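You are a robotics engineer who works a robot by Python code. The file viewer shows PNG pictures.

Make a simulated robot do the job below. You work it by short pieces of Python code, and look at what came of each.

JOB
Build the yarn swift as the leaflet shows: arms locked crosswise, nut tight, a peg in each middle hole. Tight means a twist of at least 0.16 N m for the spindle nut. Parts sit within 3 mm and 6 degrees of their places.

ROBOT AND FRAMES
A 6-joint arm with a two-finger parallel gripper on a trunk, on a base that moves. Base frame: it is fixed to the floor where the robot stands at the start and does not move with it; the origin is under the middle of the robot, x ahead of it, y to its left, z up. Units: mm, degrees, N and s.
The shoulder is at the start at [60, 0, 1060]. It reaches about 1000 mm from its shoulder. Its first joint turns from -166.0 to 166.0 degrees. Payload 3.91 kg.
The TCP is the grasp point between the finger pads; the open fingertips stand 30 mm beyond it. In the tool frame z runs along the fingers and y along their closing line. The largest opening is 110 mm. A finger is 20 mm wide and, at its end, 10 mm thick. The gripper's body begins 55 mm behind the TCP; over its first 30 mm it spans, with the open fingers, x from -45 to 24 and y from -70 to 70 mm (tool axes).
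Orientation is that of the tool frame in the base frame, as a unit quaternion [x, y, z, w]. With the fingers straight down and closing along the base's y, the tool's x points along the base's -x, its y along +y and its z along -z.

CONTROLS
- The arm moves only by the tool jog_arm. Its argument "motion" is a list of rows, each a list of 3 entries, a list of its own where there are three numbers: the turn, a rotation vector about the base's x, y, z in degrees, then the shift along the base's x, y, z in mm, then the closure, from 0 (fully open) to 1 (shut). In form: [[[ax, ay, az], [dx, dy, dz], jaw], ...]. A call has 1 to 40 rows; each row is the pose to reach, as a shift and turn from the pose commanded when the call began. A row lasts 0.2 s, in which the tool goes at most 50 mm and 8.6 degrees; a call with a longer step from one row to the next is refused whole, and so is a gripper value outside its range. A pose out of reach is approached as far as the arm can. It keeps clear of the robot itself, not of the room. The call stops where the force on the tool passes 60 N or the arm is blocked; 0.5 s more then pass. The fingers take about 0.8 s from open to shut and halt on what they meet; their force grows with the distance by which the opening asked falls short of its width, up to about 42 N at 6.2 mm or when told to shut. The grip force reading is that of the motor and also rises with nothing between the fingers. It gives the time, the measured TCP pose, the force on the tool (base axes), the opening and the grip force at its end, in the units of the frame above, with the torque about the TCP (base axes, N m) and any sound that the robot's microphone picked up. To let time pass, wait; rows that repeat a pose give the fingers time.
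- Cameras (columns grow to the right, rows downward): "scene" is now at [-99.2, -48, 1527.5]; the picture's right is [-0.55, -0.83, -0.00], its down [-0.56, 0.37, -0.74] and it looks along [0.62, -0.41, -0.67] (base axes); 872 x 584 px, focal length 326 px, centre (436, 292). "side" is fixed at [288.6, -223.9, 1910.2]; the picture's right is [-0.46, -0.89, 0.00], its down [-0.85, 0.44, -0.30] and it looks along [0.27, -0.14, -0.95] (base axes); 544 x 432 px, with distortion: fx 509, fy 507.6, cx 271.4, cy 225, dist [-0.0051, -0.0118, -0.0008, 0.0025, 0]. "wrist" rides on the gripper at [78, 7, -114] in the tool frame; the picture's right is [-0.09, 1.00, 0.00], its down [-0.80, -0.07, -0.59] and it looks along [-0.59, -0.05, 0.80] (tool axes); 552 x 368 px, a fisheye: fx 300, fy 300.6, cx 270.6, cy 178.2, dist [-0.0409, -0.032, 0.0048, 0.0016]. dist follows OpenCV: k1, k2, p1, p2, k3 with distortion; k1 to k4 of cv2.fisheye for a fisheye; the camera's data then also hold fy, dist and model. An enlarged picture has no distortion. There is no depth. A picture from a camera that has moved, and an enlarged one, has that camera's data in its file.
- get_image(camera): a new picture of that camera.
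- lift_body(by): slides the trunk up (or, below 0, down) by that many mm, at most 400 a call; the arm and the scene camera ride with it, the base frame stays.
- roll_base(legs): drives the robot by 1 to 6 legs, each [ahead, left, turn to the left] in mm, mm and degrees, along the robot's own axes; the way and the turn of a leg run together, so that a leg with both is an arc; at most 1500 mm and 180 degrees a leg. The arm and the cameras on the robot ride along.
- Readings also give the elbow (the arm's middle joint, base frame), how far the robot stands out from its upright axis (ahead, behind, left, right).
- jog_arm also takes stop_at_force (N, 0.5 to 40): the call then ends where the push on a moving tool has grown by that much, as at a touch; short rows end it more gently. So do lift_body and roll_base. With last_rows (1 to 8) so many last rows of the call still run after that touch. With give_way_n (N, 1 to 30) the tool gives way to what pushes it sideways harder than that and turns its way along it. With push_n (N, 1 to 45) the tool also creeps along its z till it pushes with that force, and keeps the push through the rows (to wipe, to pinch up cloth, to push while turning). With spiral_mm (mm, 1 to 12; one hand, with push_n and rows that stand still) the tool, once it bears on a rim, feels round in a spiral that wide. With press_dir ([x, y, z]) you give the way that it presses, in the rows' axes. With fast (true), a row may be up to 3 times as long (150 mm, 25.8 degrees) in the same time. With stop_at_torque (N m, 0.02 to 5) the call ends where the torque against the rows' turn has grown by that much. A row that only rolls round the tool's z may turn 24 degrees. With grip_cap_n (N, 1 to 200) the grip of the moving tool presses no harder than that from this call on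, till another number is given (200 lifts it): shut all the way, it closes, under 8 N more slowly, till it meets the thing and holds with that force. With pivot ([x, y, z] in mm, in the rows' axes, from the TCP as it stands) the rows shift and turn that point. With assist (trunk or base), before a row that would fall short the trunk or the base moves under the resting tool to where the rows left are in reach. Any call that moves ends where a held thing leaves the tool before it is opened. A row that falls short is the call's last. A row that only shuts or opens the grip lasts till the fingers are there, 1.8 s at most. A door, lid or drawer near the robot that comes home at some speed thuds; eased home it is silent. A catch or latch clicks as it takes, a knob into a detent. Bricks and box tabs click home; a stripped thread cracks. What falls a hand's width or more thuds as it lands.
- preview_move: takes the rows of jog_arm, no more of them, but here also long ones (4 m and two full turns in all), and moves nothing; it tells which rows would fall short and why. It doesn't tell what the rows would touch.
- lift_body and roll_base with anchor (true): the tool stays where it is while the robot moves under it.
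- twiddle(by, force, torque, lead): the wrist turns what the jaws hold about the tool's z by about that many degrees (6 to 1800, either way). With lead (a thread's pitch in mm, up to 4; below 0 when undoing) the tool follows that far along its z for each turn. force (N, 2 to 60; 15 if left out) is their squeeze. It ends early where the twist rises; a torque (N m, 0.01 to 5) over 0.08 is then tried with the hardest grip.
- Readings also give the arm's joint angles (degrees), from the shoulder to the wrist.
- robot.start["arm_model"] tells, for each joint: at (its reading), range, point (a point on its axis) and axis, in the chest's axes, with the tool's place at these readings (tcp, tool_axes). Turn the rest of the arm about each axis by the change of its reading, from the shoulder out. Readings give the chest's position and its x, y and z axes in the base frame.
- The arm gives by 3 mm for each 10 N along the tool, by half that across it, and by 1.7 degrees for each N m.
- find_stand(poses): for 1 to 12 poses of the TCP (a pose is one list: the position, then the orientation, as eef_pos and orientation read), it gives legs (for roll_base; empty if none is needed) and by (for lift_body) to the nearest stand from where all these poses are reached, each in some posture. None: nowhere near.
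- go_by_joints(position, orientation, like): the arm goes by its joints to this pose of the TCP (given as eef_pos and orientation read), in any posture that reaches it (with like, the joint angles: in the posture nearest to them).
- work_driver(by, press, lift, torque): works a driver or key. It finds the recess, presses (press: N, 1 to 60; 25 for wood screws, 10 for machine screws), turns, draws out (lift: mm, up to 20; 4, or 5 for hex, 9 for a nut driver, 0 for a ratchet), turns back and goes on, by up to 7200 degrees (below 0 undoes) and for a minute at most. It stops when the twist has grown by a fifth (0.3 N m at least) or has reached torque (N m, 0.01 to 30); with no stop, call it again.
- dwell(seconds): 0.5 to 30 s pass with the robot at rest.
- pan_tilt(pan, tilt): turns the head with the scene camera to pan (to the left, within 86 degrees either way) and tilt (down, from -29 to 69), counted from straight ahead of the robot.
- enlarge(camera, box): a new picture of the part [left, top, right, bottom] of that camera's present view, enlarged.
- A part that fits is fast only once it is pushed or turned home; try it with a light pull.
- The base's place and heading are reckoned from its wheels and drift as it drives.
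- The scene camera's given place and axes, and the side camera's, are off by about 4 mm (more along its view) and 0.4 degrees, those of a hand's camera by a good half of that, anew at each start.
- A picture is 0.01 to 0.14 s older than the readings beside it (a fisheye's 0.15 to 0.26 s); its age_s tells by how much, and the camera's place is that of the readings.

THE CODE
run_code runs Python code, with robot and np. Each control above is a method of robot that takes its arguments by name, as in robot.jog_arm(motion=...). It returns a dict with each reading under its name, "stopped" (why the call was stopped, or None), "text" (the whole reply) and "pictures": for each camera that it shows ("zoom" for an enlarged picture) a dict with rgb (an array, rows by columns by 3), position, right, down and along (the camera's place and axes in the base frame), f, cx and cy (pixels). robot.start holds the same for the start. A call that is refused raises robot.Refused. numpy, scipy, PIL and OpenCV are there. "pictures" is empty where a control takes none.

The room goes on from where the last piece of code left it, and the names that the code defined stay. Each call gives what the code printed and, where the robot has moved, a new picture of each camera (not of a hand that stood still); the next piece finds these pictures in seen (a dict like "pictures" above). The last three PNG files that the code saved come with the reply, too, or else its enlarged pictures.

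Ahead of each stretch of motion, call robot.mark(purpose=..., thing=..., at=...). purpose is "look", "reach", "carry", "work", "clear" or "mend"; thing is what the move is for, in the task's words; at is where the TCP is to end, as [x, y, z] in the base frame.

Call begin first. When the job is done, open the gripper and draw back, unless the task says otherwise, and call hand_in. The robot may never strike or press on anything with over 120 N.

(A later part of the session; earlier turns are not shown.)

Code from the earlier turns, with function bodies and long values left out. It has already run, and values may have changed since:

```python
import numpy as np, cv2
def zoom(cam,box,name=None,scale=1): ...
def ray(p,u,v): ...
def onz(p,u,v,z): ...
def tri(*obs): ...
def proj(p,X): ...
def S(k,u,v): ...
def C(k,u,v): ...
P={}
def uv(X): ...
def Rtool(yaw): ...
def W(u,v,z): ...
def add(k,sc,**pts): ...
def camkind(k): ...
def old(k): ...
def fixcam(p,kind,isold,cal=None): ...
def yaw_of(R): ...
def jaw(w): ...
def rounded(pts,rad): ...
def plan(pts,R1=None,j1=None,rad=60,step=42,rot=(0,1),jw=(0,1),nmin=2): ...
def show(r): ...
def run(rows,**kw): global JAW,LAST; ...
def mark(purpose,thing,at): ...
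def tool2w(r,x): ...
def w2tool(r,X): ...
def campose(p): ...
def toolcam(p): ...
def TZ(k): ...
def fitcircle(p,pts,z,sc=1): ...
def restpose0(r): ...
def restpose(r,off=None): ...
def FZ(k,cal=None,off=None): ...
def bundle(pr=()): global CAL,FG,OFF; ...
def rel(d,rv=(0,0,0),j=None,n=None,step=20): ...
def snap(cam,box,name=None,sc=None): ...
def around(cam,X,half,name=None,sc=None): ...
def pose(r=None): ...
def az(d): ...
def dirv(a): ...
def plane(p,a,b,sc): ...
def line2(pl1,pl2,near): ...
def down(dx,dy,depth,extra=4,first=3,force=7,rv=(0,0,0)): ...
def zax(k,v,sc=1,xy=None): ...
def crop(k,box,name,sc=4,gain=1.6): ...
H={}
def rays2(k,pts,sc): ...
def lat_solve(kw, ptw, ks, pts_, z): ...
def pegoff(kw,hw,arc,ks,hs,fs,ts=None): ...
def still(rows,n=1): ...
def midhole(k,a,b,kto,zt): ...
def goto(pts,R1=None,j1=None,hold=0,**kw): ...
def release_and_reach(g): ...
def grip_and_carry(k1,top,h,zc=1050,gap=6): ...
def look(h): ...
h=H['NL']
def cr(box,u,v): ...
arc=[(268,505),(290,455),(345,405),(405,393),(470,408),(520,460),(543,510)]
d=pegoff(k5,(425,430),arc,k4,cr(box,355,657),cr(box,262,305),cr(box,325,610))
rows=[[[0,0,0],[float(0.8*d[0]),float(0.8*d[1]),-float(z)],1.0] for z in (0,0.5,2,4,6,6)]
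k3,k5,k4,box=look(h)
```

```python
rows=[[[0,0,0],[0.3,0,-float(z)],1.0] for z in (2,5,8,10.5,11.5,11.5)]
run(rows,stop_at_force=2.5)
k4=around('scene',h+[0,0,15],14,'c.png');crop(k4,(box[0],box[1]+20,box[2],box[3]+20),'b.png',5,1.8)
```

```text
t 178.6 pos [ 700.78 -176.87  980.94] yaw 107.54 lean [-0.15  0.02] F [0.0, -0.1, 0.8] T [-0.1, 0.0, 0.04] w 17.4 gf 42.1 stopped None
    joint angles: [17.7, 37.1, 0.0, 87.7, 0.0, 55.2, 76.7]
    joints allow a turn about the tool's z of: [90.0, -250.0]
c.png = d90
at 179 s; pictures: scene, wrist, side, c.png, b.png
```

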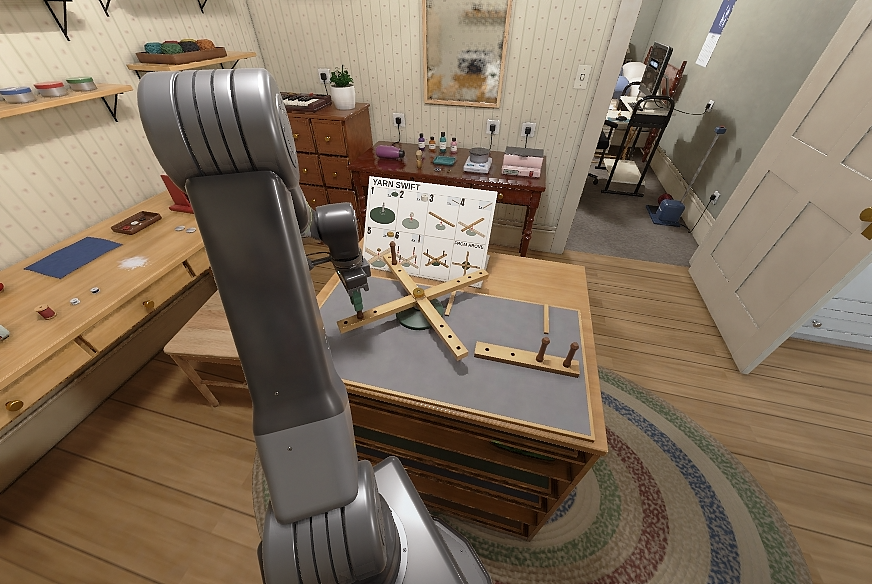

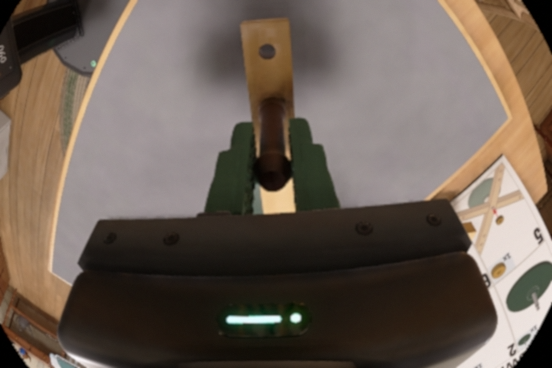

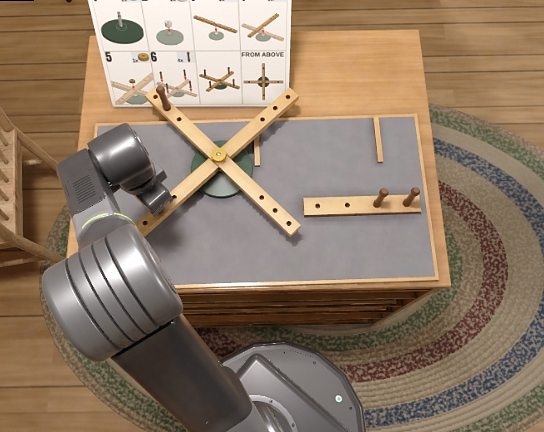

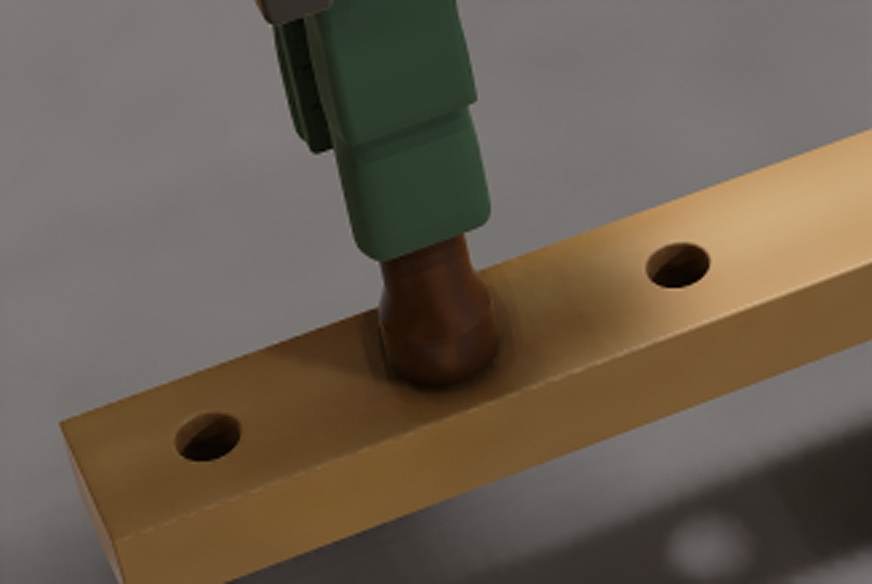

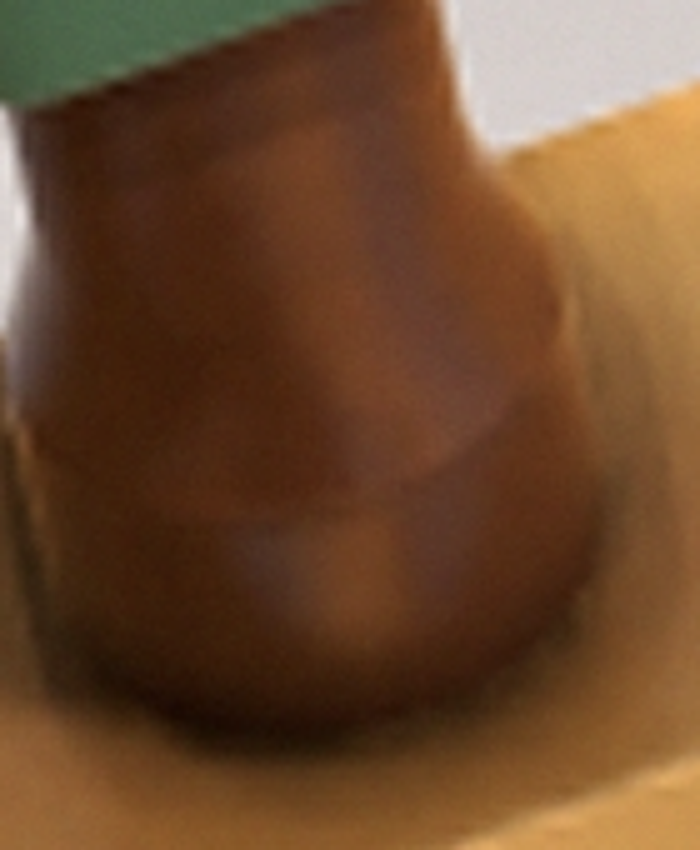

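```python
k1,k3=release_and_reach(P['peg3'])
```

```text
t 179.4 pos [ 699.63 -176.53  981.23] yaw 107.59 lean [ 0.38 -0.03] F [0.6, 0.1, 0.4] T [-0.02, 0.01, 0.01] w 39.7 gf 0.1 stopped None
    mean force: [0.04, -0.12, -0.13]
    joint angles: [17.6, 36.9, 0.0, 88.0, -0.2, 54.6, 76.9]
    joints allow a turn about the tool's z of: [90.0, -250.0]
t 183.9 pos [ 513.78 -601.04  928.81] yaw 107.53 lean [ 0.08 -0.03] F [0.3, 0.1, -0.1] T [0.01, -0.03, -0.02] w 39.7 gf 0.1 stopped None
    mean force: [-0.07, -0.07, 0.08]
    joint angles: [71.2, 47.1, 0.0, 79.4, 0.1, 53.4, 23.2]
    joints allow a turn about the tool's z of: [150.0, -190.0]
a.png = w91
c.png = s92
[ 513.78 -601.04  928.81] [ 513.46 -602.97  938.01]
at 184 s; pictures: scene, wrist, side, a.png, c.png
```

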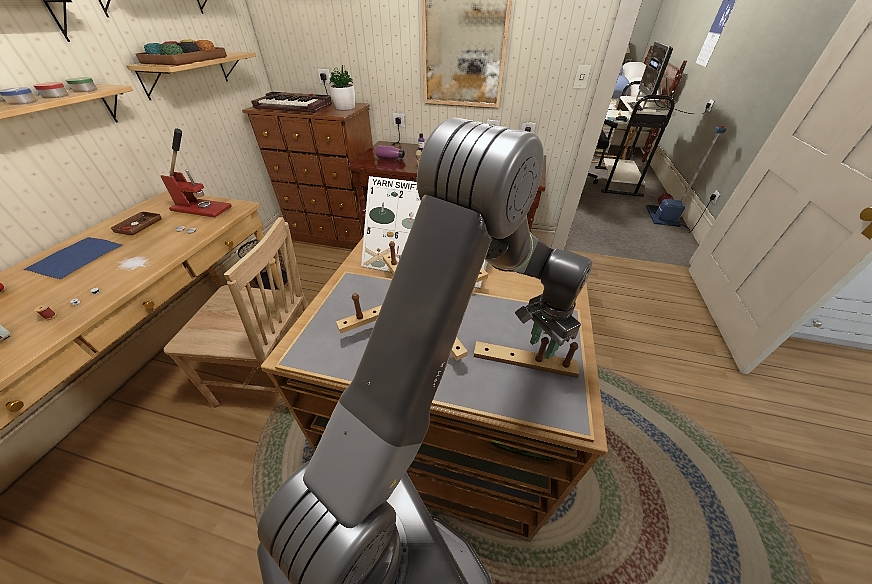

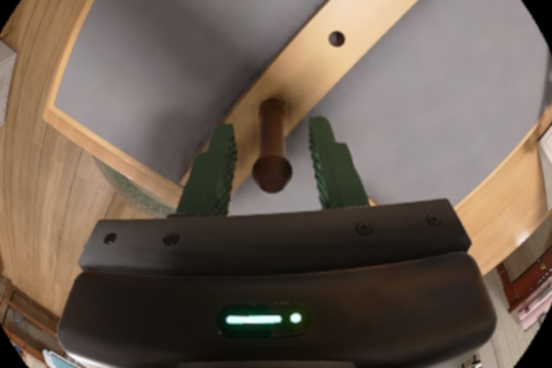

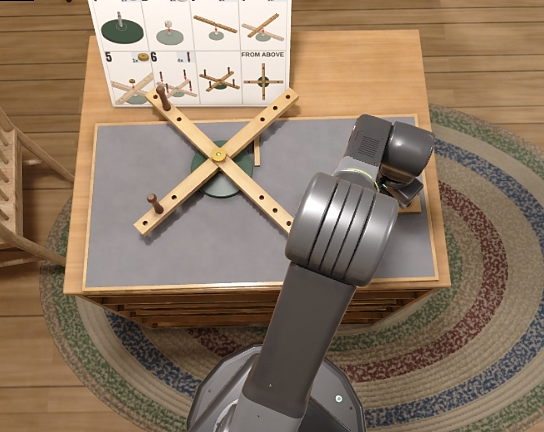

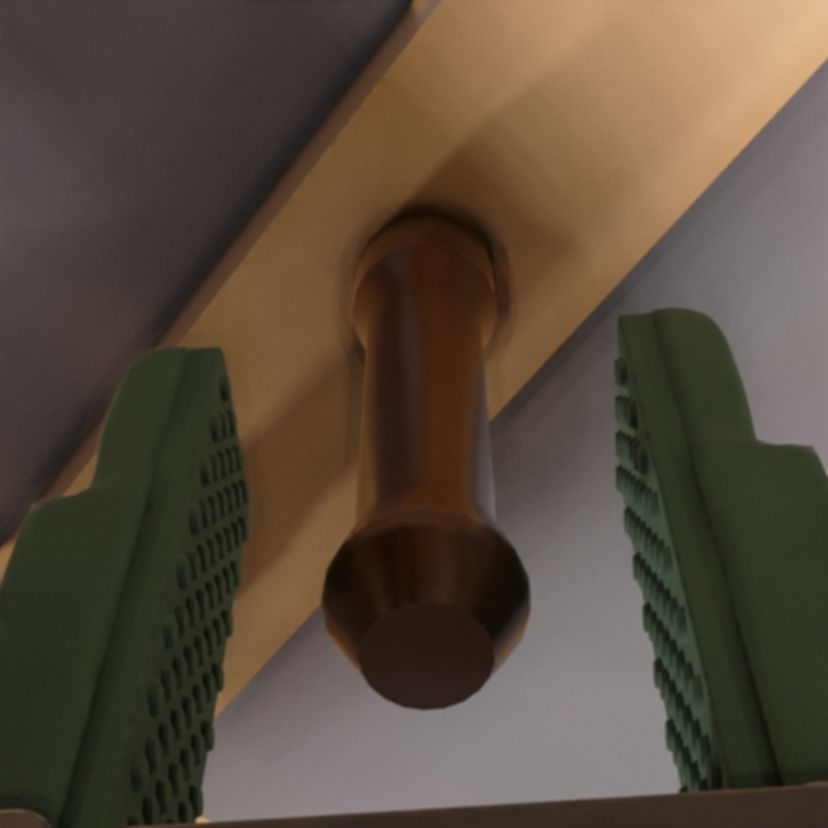

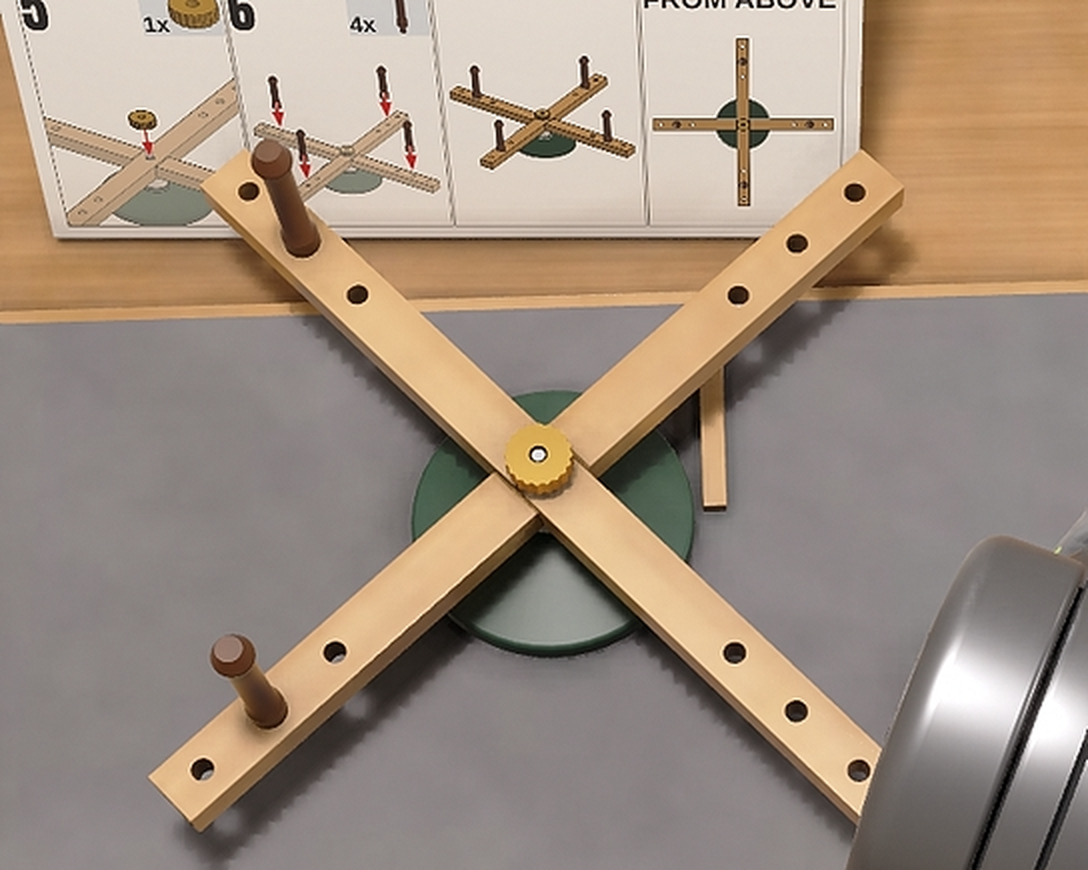

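```python
H['FR']=onz(FZ(k3),797/2,243/2,910.3);H['NR']=onz(FZ(k3),796/2,710.5/2,910.3);print(H)
h=H['FR']+[0.2,-0.2,0]
k3,k5,k4,box=grip_and_carry(k1,(426.5,656),h,zc=1045,gap=4)
```

```text
{'FL': array([ 911.73, -290.11,  910.3 ]), 'FR': array([ 800.57, -503.02,  910.3 ]), 'NL': array([ 699.47, -179.09,  910.3 ]), 'NR': array([ 588.75, -390.57,  910.3 ])}
peg top in tool [-2.37 -0.26 -9.49]
t 184.7 pos [ 514.06 -600.65  928.47] yaw 107.53 lean [0.02 0.02] F [-0.9, 0.2, 0.5] T [0.03, -0.01, -0.01] w 17.5 gf 42.1 stopped None
    mean force: [-0.14, 0.0, 0.26]
    joint angles: [71.1, 47.1, 0.0, 79.4, 0.1, 53.4, 23.3]
    joints allow a turn about the tool's z of: [150.0, -190.0]
t 188.8 pos [ 798.37 -503.89 1002.02] yaw 107.45 lean [-0.25  0.05] F [0.5, -0.1, 0.1] T [-0.01, 0.01, 0.01] w 17.5 gf 42.7 stopped None
    mean force: [0.06, -0.13, -0.57]
    joint angles: [47.6, 58.6, 0.0, 42.6, -0.1, 79.0, 46.9]
    joints allow a turn about the tool's z of: [120.0, -220.0]
a.png = w93
c.png = w94
None = d95
crop (357, 226, 497, 396)
at 189 s; pictures: scene, wrist, side, a.png, c.png, b.png
```

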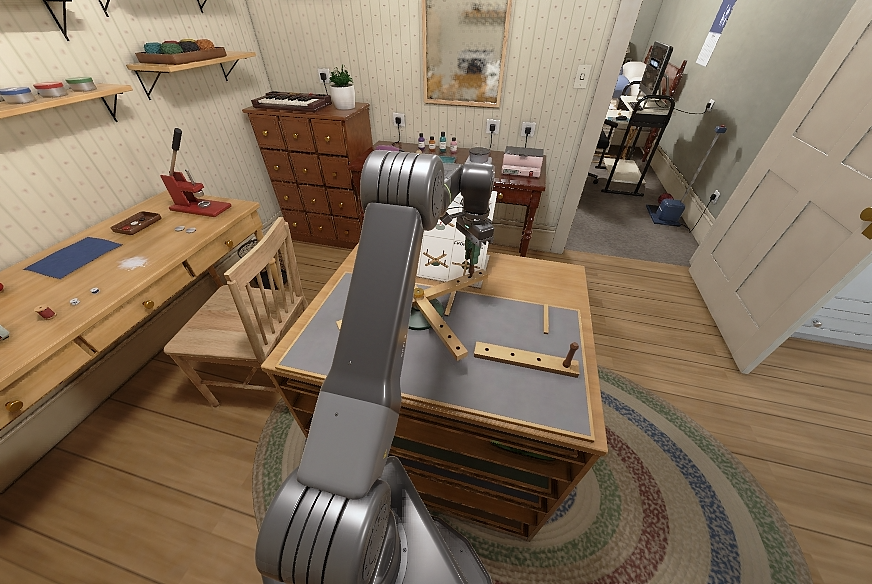

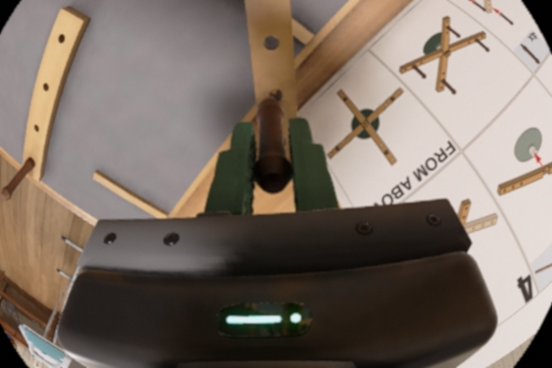

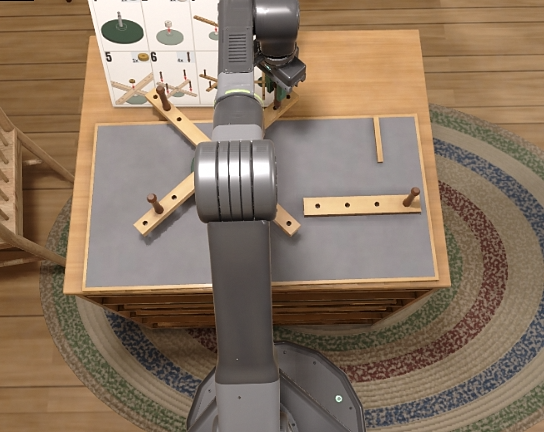

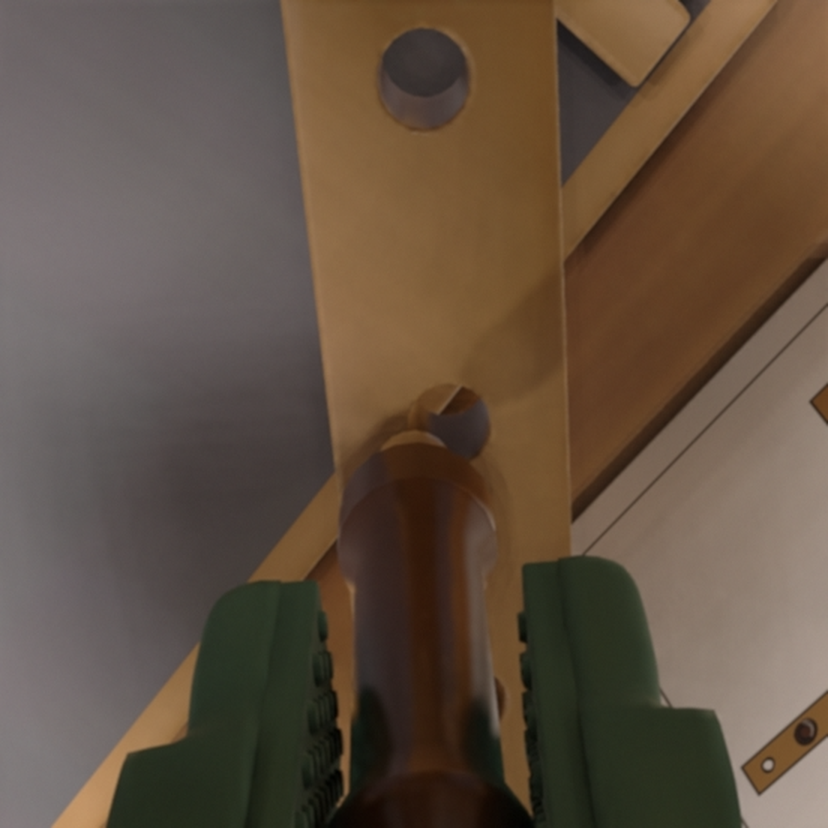

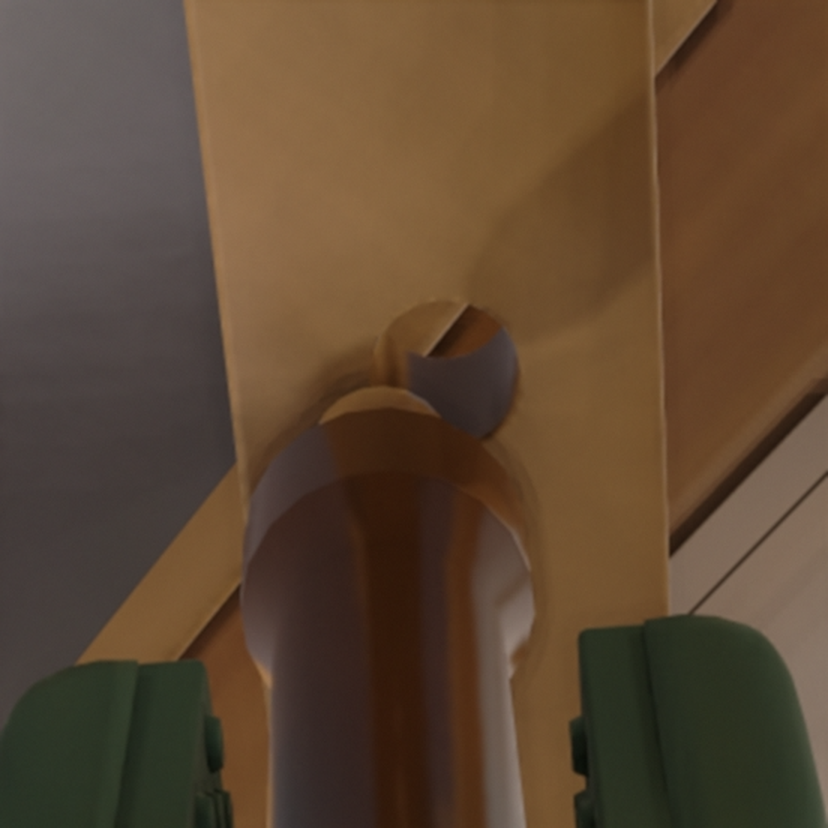

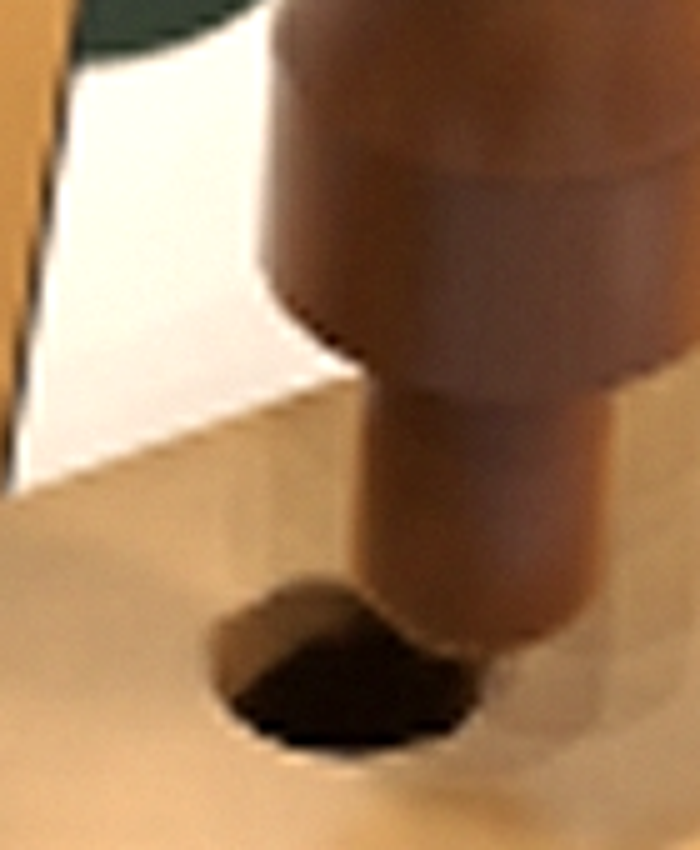

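```python
arc=[(246,525),(265,472),(322,423),(385,409),(450,425),(505,480),(527,530)]
d=pegoff(k5,(445,374),arc,k4,cr(box,345,666),cr(box,496,255),cr(box,480,560))
assert np.linalg.norm(d[:2])<8
n=np.linalg.norm(d[:2]);c=d[:2]*(n-0.9)/n
run(still(rel([c[0],c[1],d[2]+17.2],n=3),2))
k3,k5,k4,box=look(h)
```

```text
foot in tool [-3.15 -1.4 ] 18.09 0.1 hole [ 800.88 -502.98  909.72] [0.0, 0.0] foot [ 797.58 -506.52  931.37] [0.33, 0.33] tri diff [  3.3    3.55 -21.65]
lateral diff [3.44 3.2 ]
lateral diff tenon [3.33 3.71]
wrist only [  3.3    3.96 -21.66]
t 189.8 pos [ 801.63 -500.78  996.82] yaw 107.44 lean [-0.31  0.08] F [-0.7, 0.2, -0.6] T [0.01, 0.02, 0.01] w 17.5 gf 42.0 stopped None
    mean force: [0.41, -0.09, 0.0]
    joint angles: [47.2, 59.0, 0.0, 42.5, -0.1, 78.6, 47.3]
    joints allow a turn about the tool's z of: [120.0, -220.0]
a.png = w96
c.png = w97
None = d98
crop (357, 227, 497, 397)
at 190 s; pictures: scene, wrist, side, a.png, c.png, b.png
```

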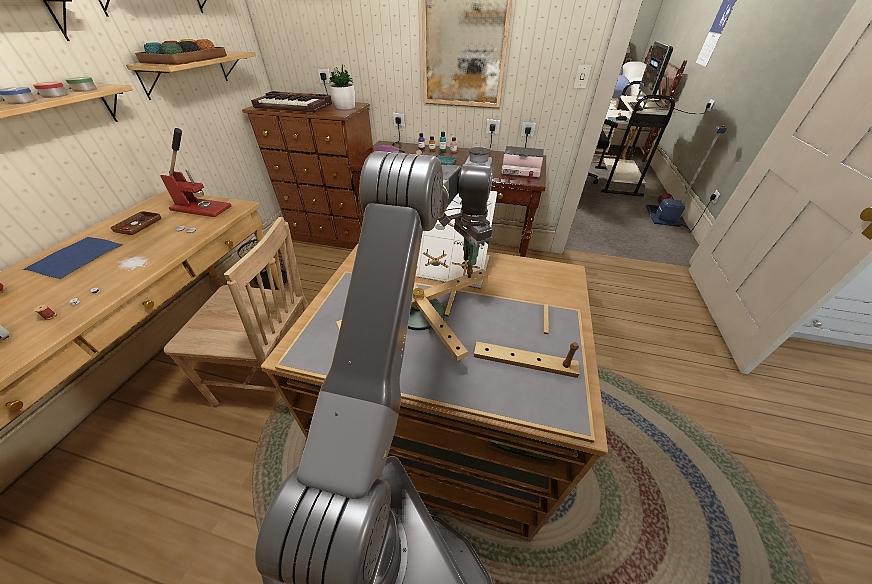

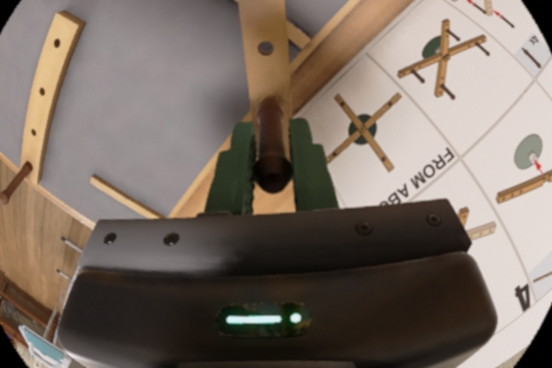

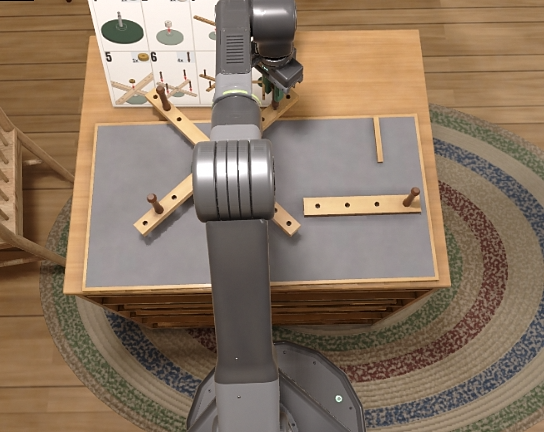

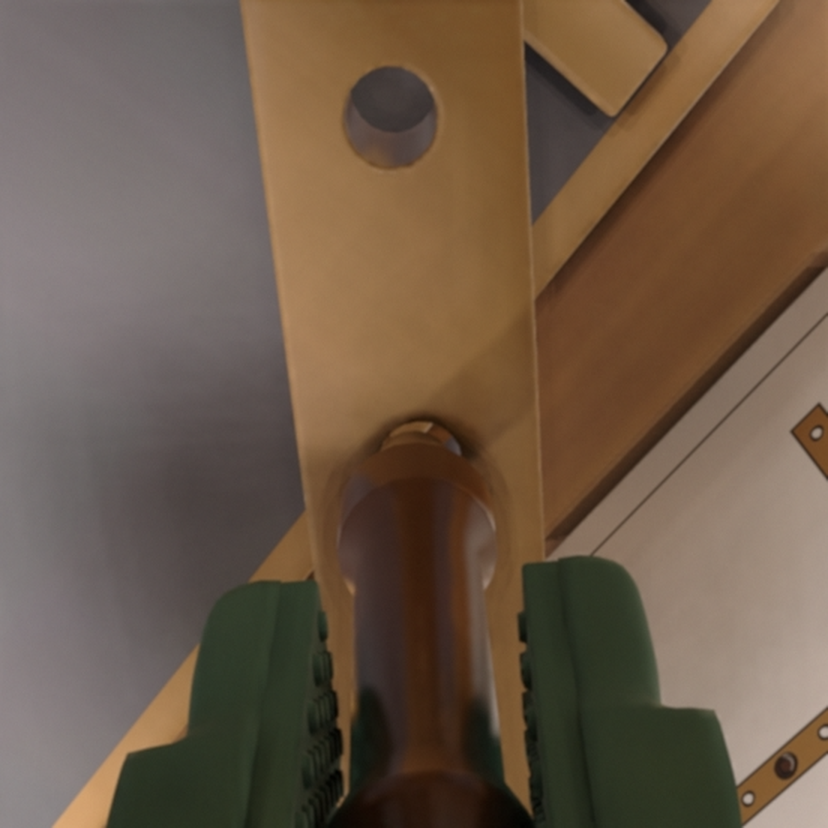

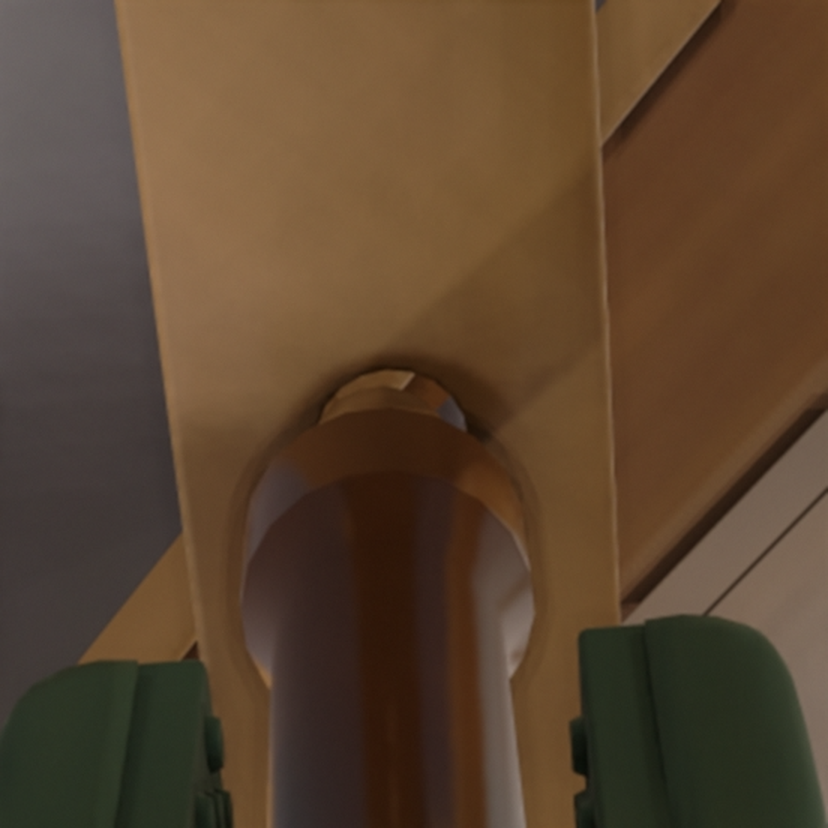

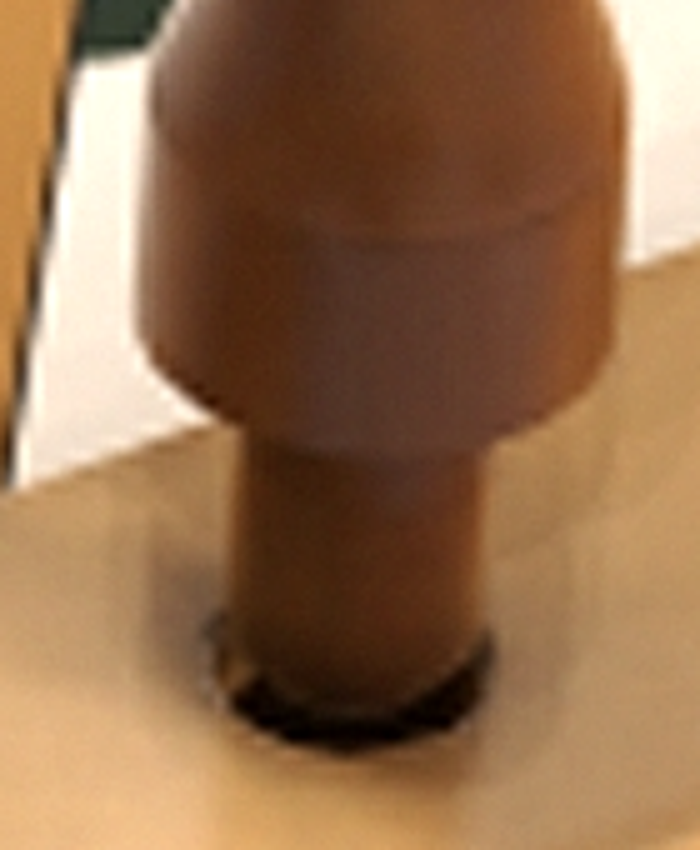

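```python
d=pegoff(k5,(391,445),arc,k4,cr(box,345,661),cr(box,375,313),cr(box,356,620))
assert np.linalg.norm(d[:2])<1.2
D=-d[2]
rows=[[[0,0,0],[float(0.7*d[0]),float(0.7*d[1]),-float(z)],1.0] for z in (1,2.5,4.5,7,10,13,D-1,D-0.2,D-0.2)]
run(rows,stop_at_force=2.5)
k4=around('scene',h+[0,0,15],14,'c.png');crop(k4,(box[0],box[1]+20,box[2],box[3]+20),'b.png',5,1.8)
```

```text
foot in tool [-3.15 -1.4 ] 18.09 0.1 hole [ 801.08 -503.31  909.65] [0.29, 0.29] foot [ 800.73 -503.2   926.53] [0.35, 0.35] tri diff [  0.35  -0.1  -16.88]
lateral diff [ 0.37 -0.17]
lateral diff tenon [0.3  0.18]
wrist only [  0.34   0.02 -16.88]
t 191.8 pos [ 802.11 -500.16  980.6 ] yaw 107.43 lean [-0.27  0.07] F [0.2, 0.2, -0.7] T [0.0, -0.02, -0.01] w 17.5 gf 41.9 stopped None
    joint angles: [47.2, 60.0, 0.0, 43.4, -0.2, 76.7, 47.4]
    joints allow a turn about the tool's z of: [120.0, -220.0]
c.png = d99
at 192 s; pictures: scene, wrist, side, c.png, b.png
```

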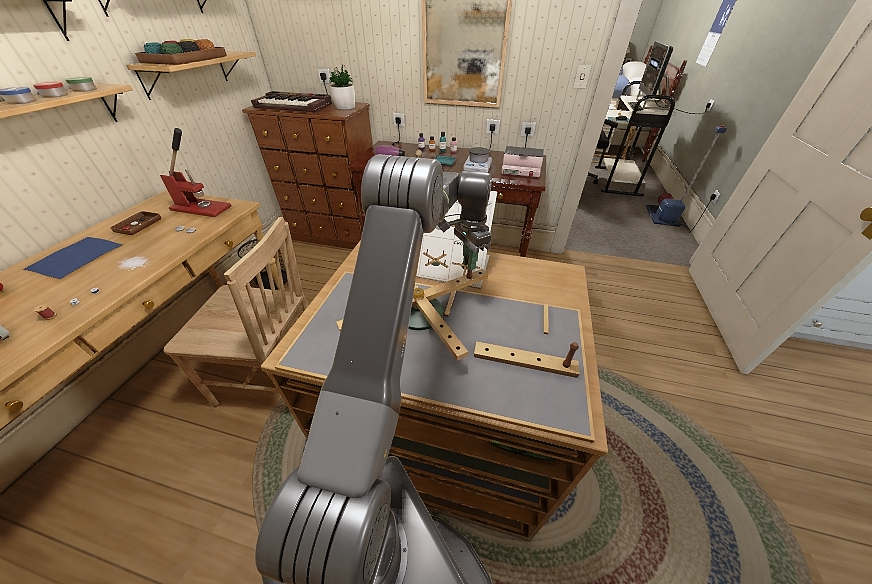

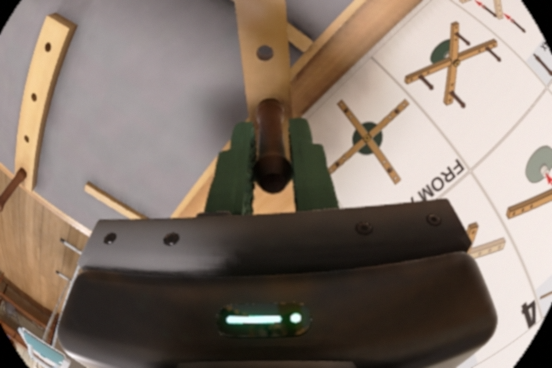

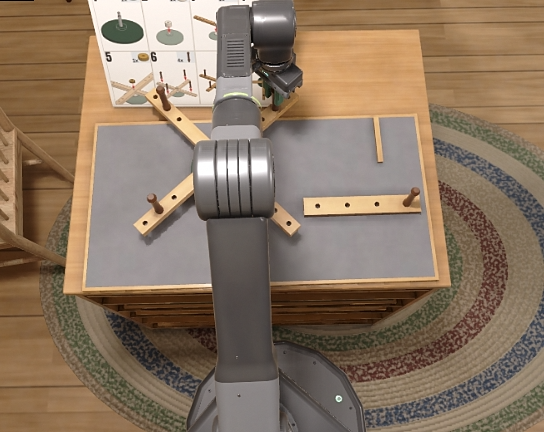

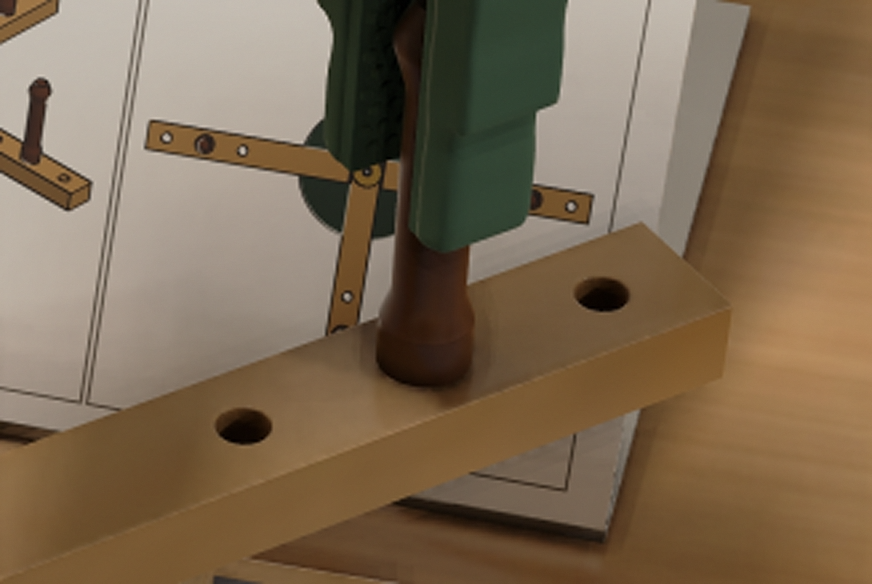

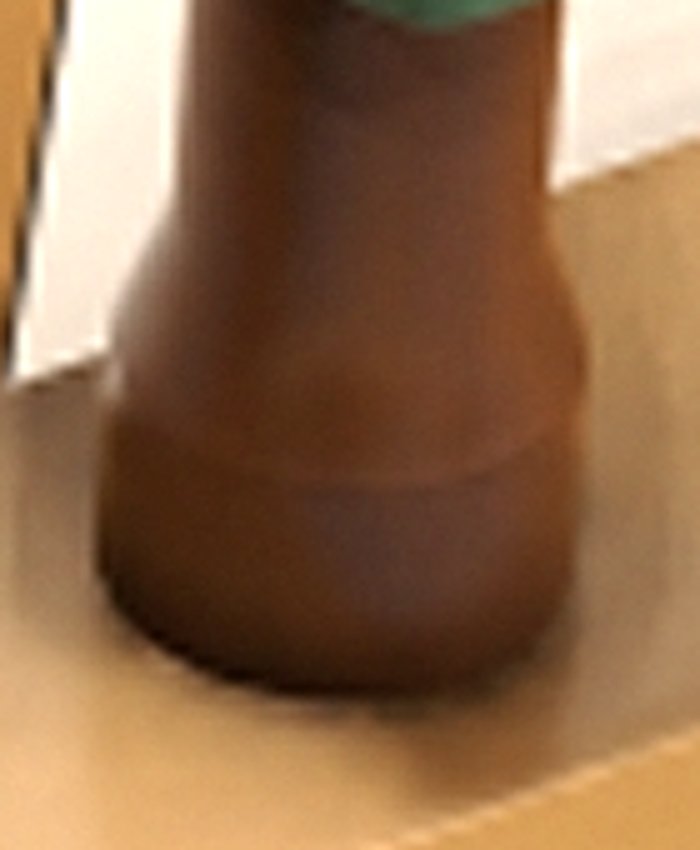

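```python
k1,k3=release_and_reach(P['peg4'])
```

```text
t 192.6 pos [ 801.6  -500.24  980.53] yaw 107.44 lean [-0.38  0.06] F [0.0, -0.6, -0.1] T [0.0, 0.0, 0.0] w 39.8 gf 0.0 stopped None
    mean force: [0.19, -0.64, -0.25]
    joint angles: [47.2, 60.0, 0.0, 43.5, -0.2, 76.7, 47.3]
    joints allow a turn about the tool's z of: [120.0, -220.0]
t 196.9 pos [ 485.87 -660.89  927.11] yaw 107.47 lean [0.36 0.17] F [-0.2, 0.6, -0.2] T [-0.02, -0.01, 0.0] w 39.8 gf 0.1 stopped None
    mean force: [0.29, -0.08, -0.06]
    joint angles: [77.2, 50.9, 0.0, 71.9, 0.4, 57.1, 17.1]
    joints allow a turn about the tool's z of: [150.0, -190.0]
a.png = w100
c.png = s101
[ 485.87 -660.89  927.11] [ 485.01 -661.53  937.98]
at 197 s; pictures: scene, wrist, side, a.png, c.png
```

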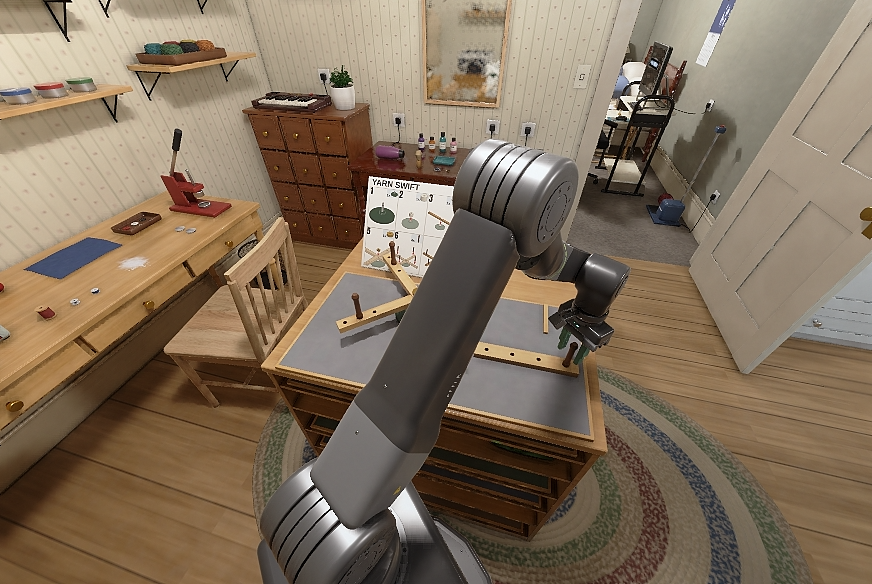

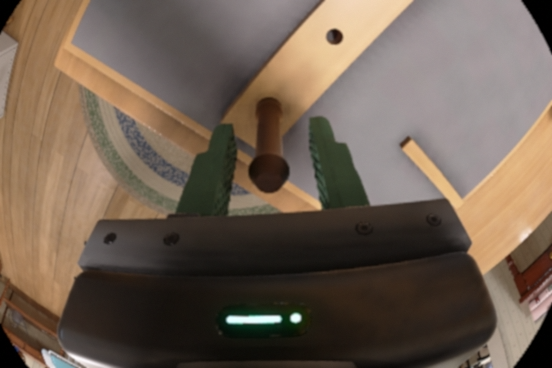

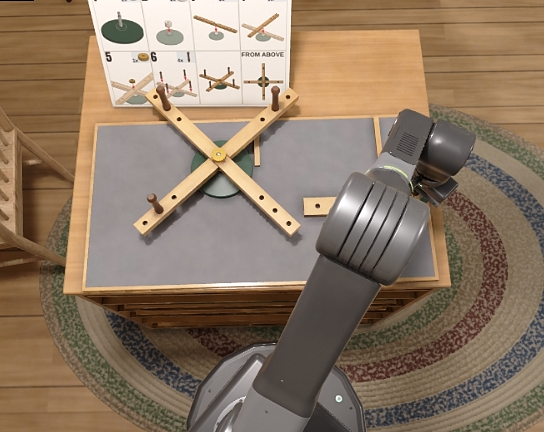

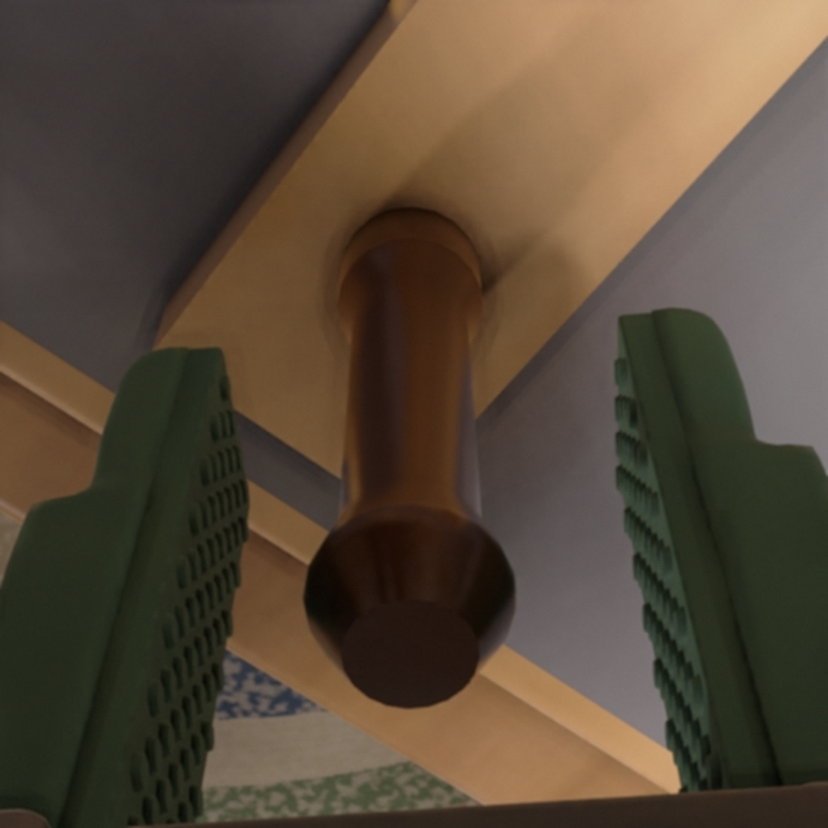

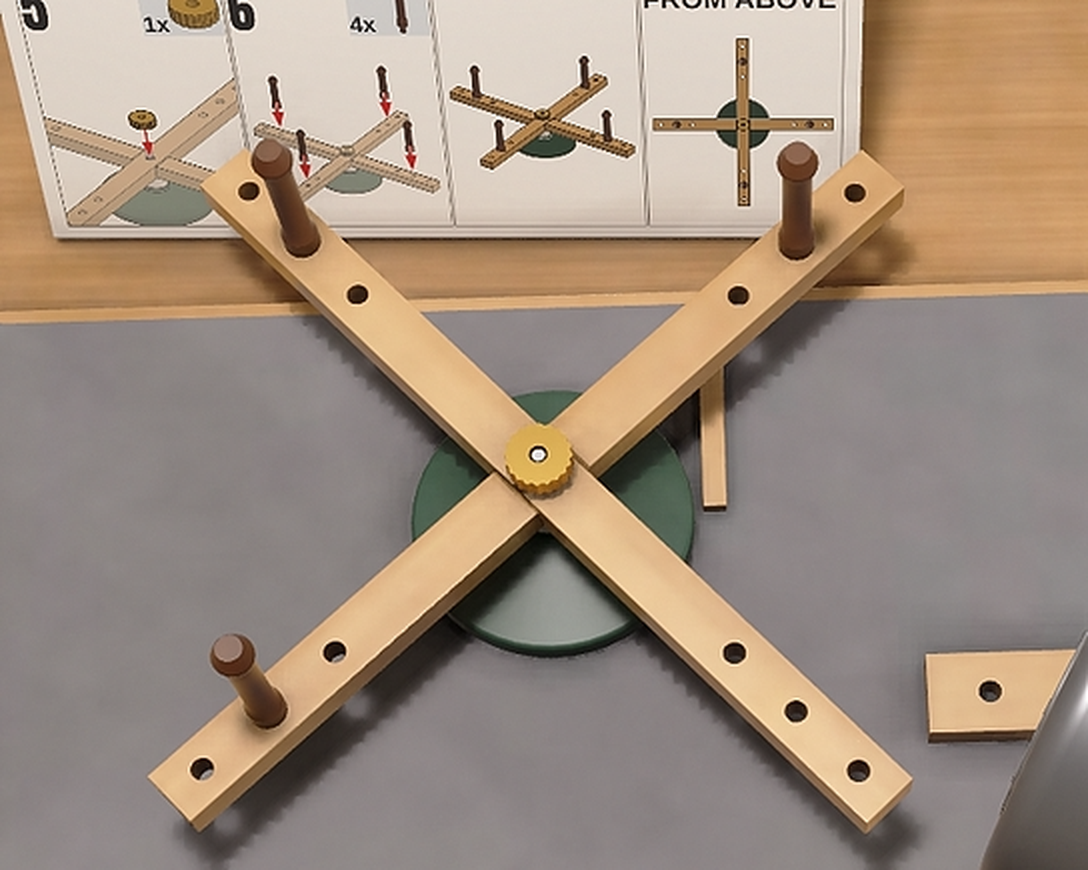

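```python
H['NR']=onz(FZ(k3),796/2,710.5/2,910.3)
h=H['NR']
k3,k5,k4,box=grip_and_carry(k1,(410,654),h,zc=1040,gap=5)
```

```text
peg top in tool [ -0.73  -1.56 -11.19]
t 197.7 pos [ 484.17 -661.44  926.09] yaw 107.44 lean [0.36 0.22] F [0.6, -0.2, -0.3] T [-0.01, -0.05, -0.01] w 17.6 gf 41.6 stopped None
    joint angles: [77.4, 50.8, 0.0, 71.9, 0.4, 57.1, 16.9]
    joints allow a turn about the tool's z of: [150.0, -190.0]
t 201.6 pos [ 588.05 -392.04  999.49] yaw 107.43 lean [-0.19 -0.19] F [-0.2, -0.6, -0.5] T [0.0, -0.01, 0.04] w 17.6 gf 41.4 stopped None
    mean force: [0.13, -0.19, -0.15]
    joint angles: [46.2, 31.1, 0.0, 94.1, -0.4, 54.7, 48.6]
    joints allow a turn about the tool's z of: [120.0, -220.0]
a.png = w102
c.png = w103
None = d104
crop (358, 224, 498, 394)
at 202 s; pictures: scene, wrist, side, a.png, c.png, b.png
```

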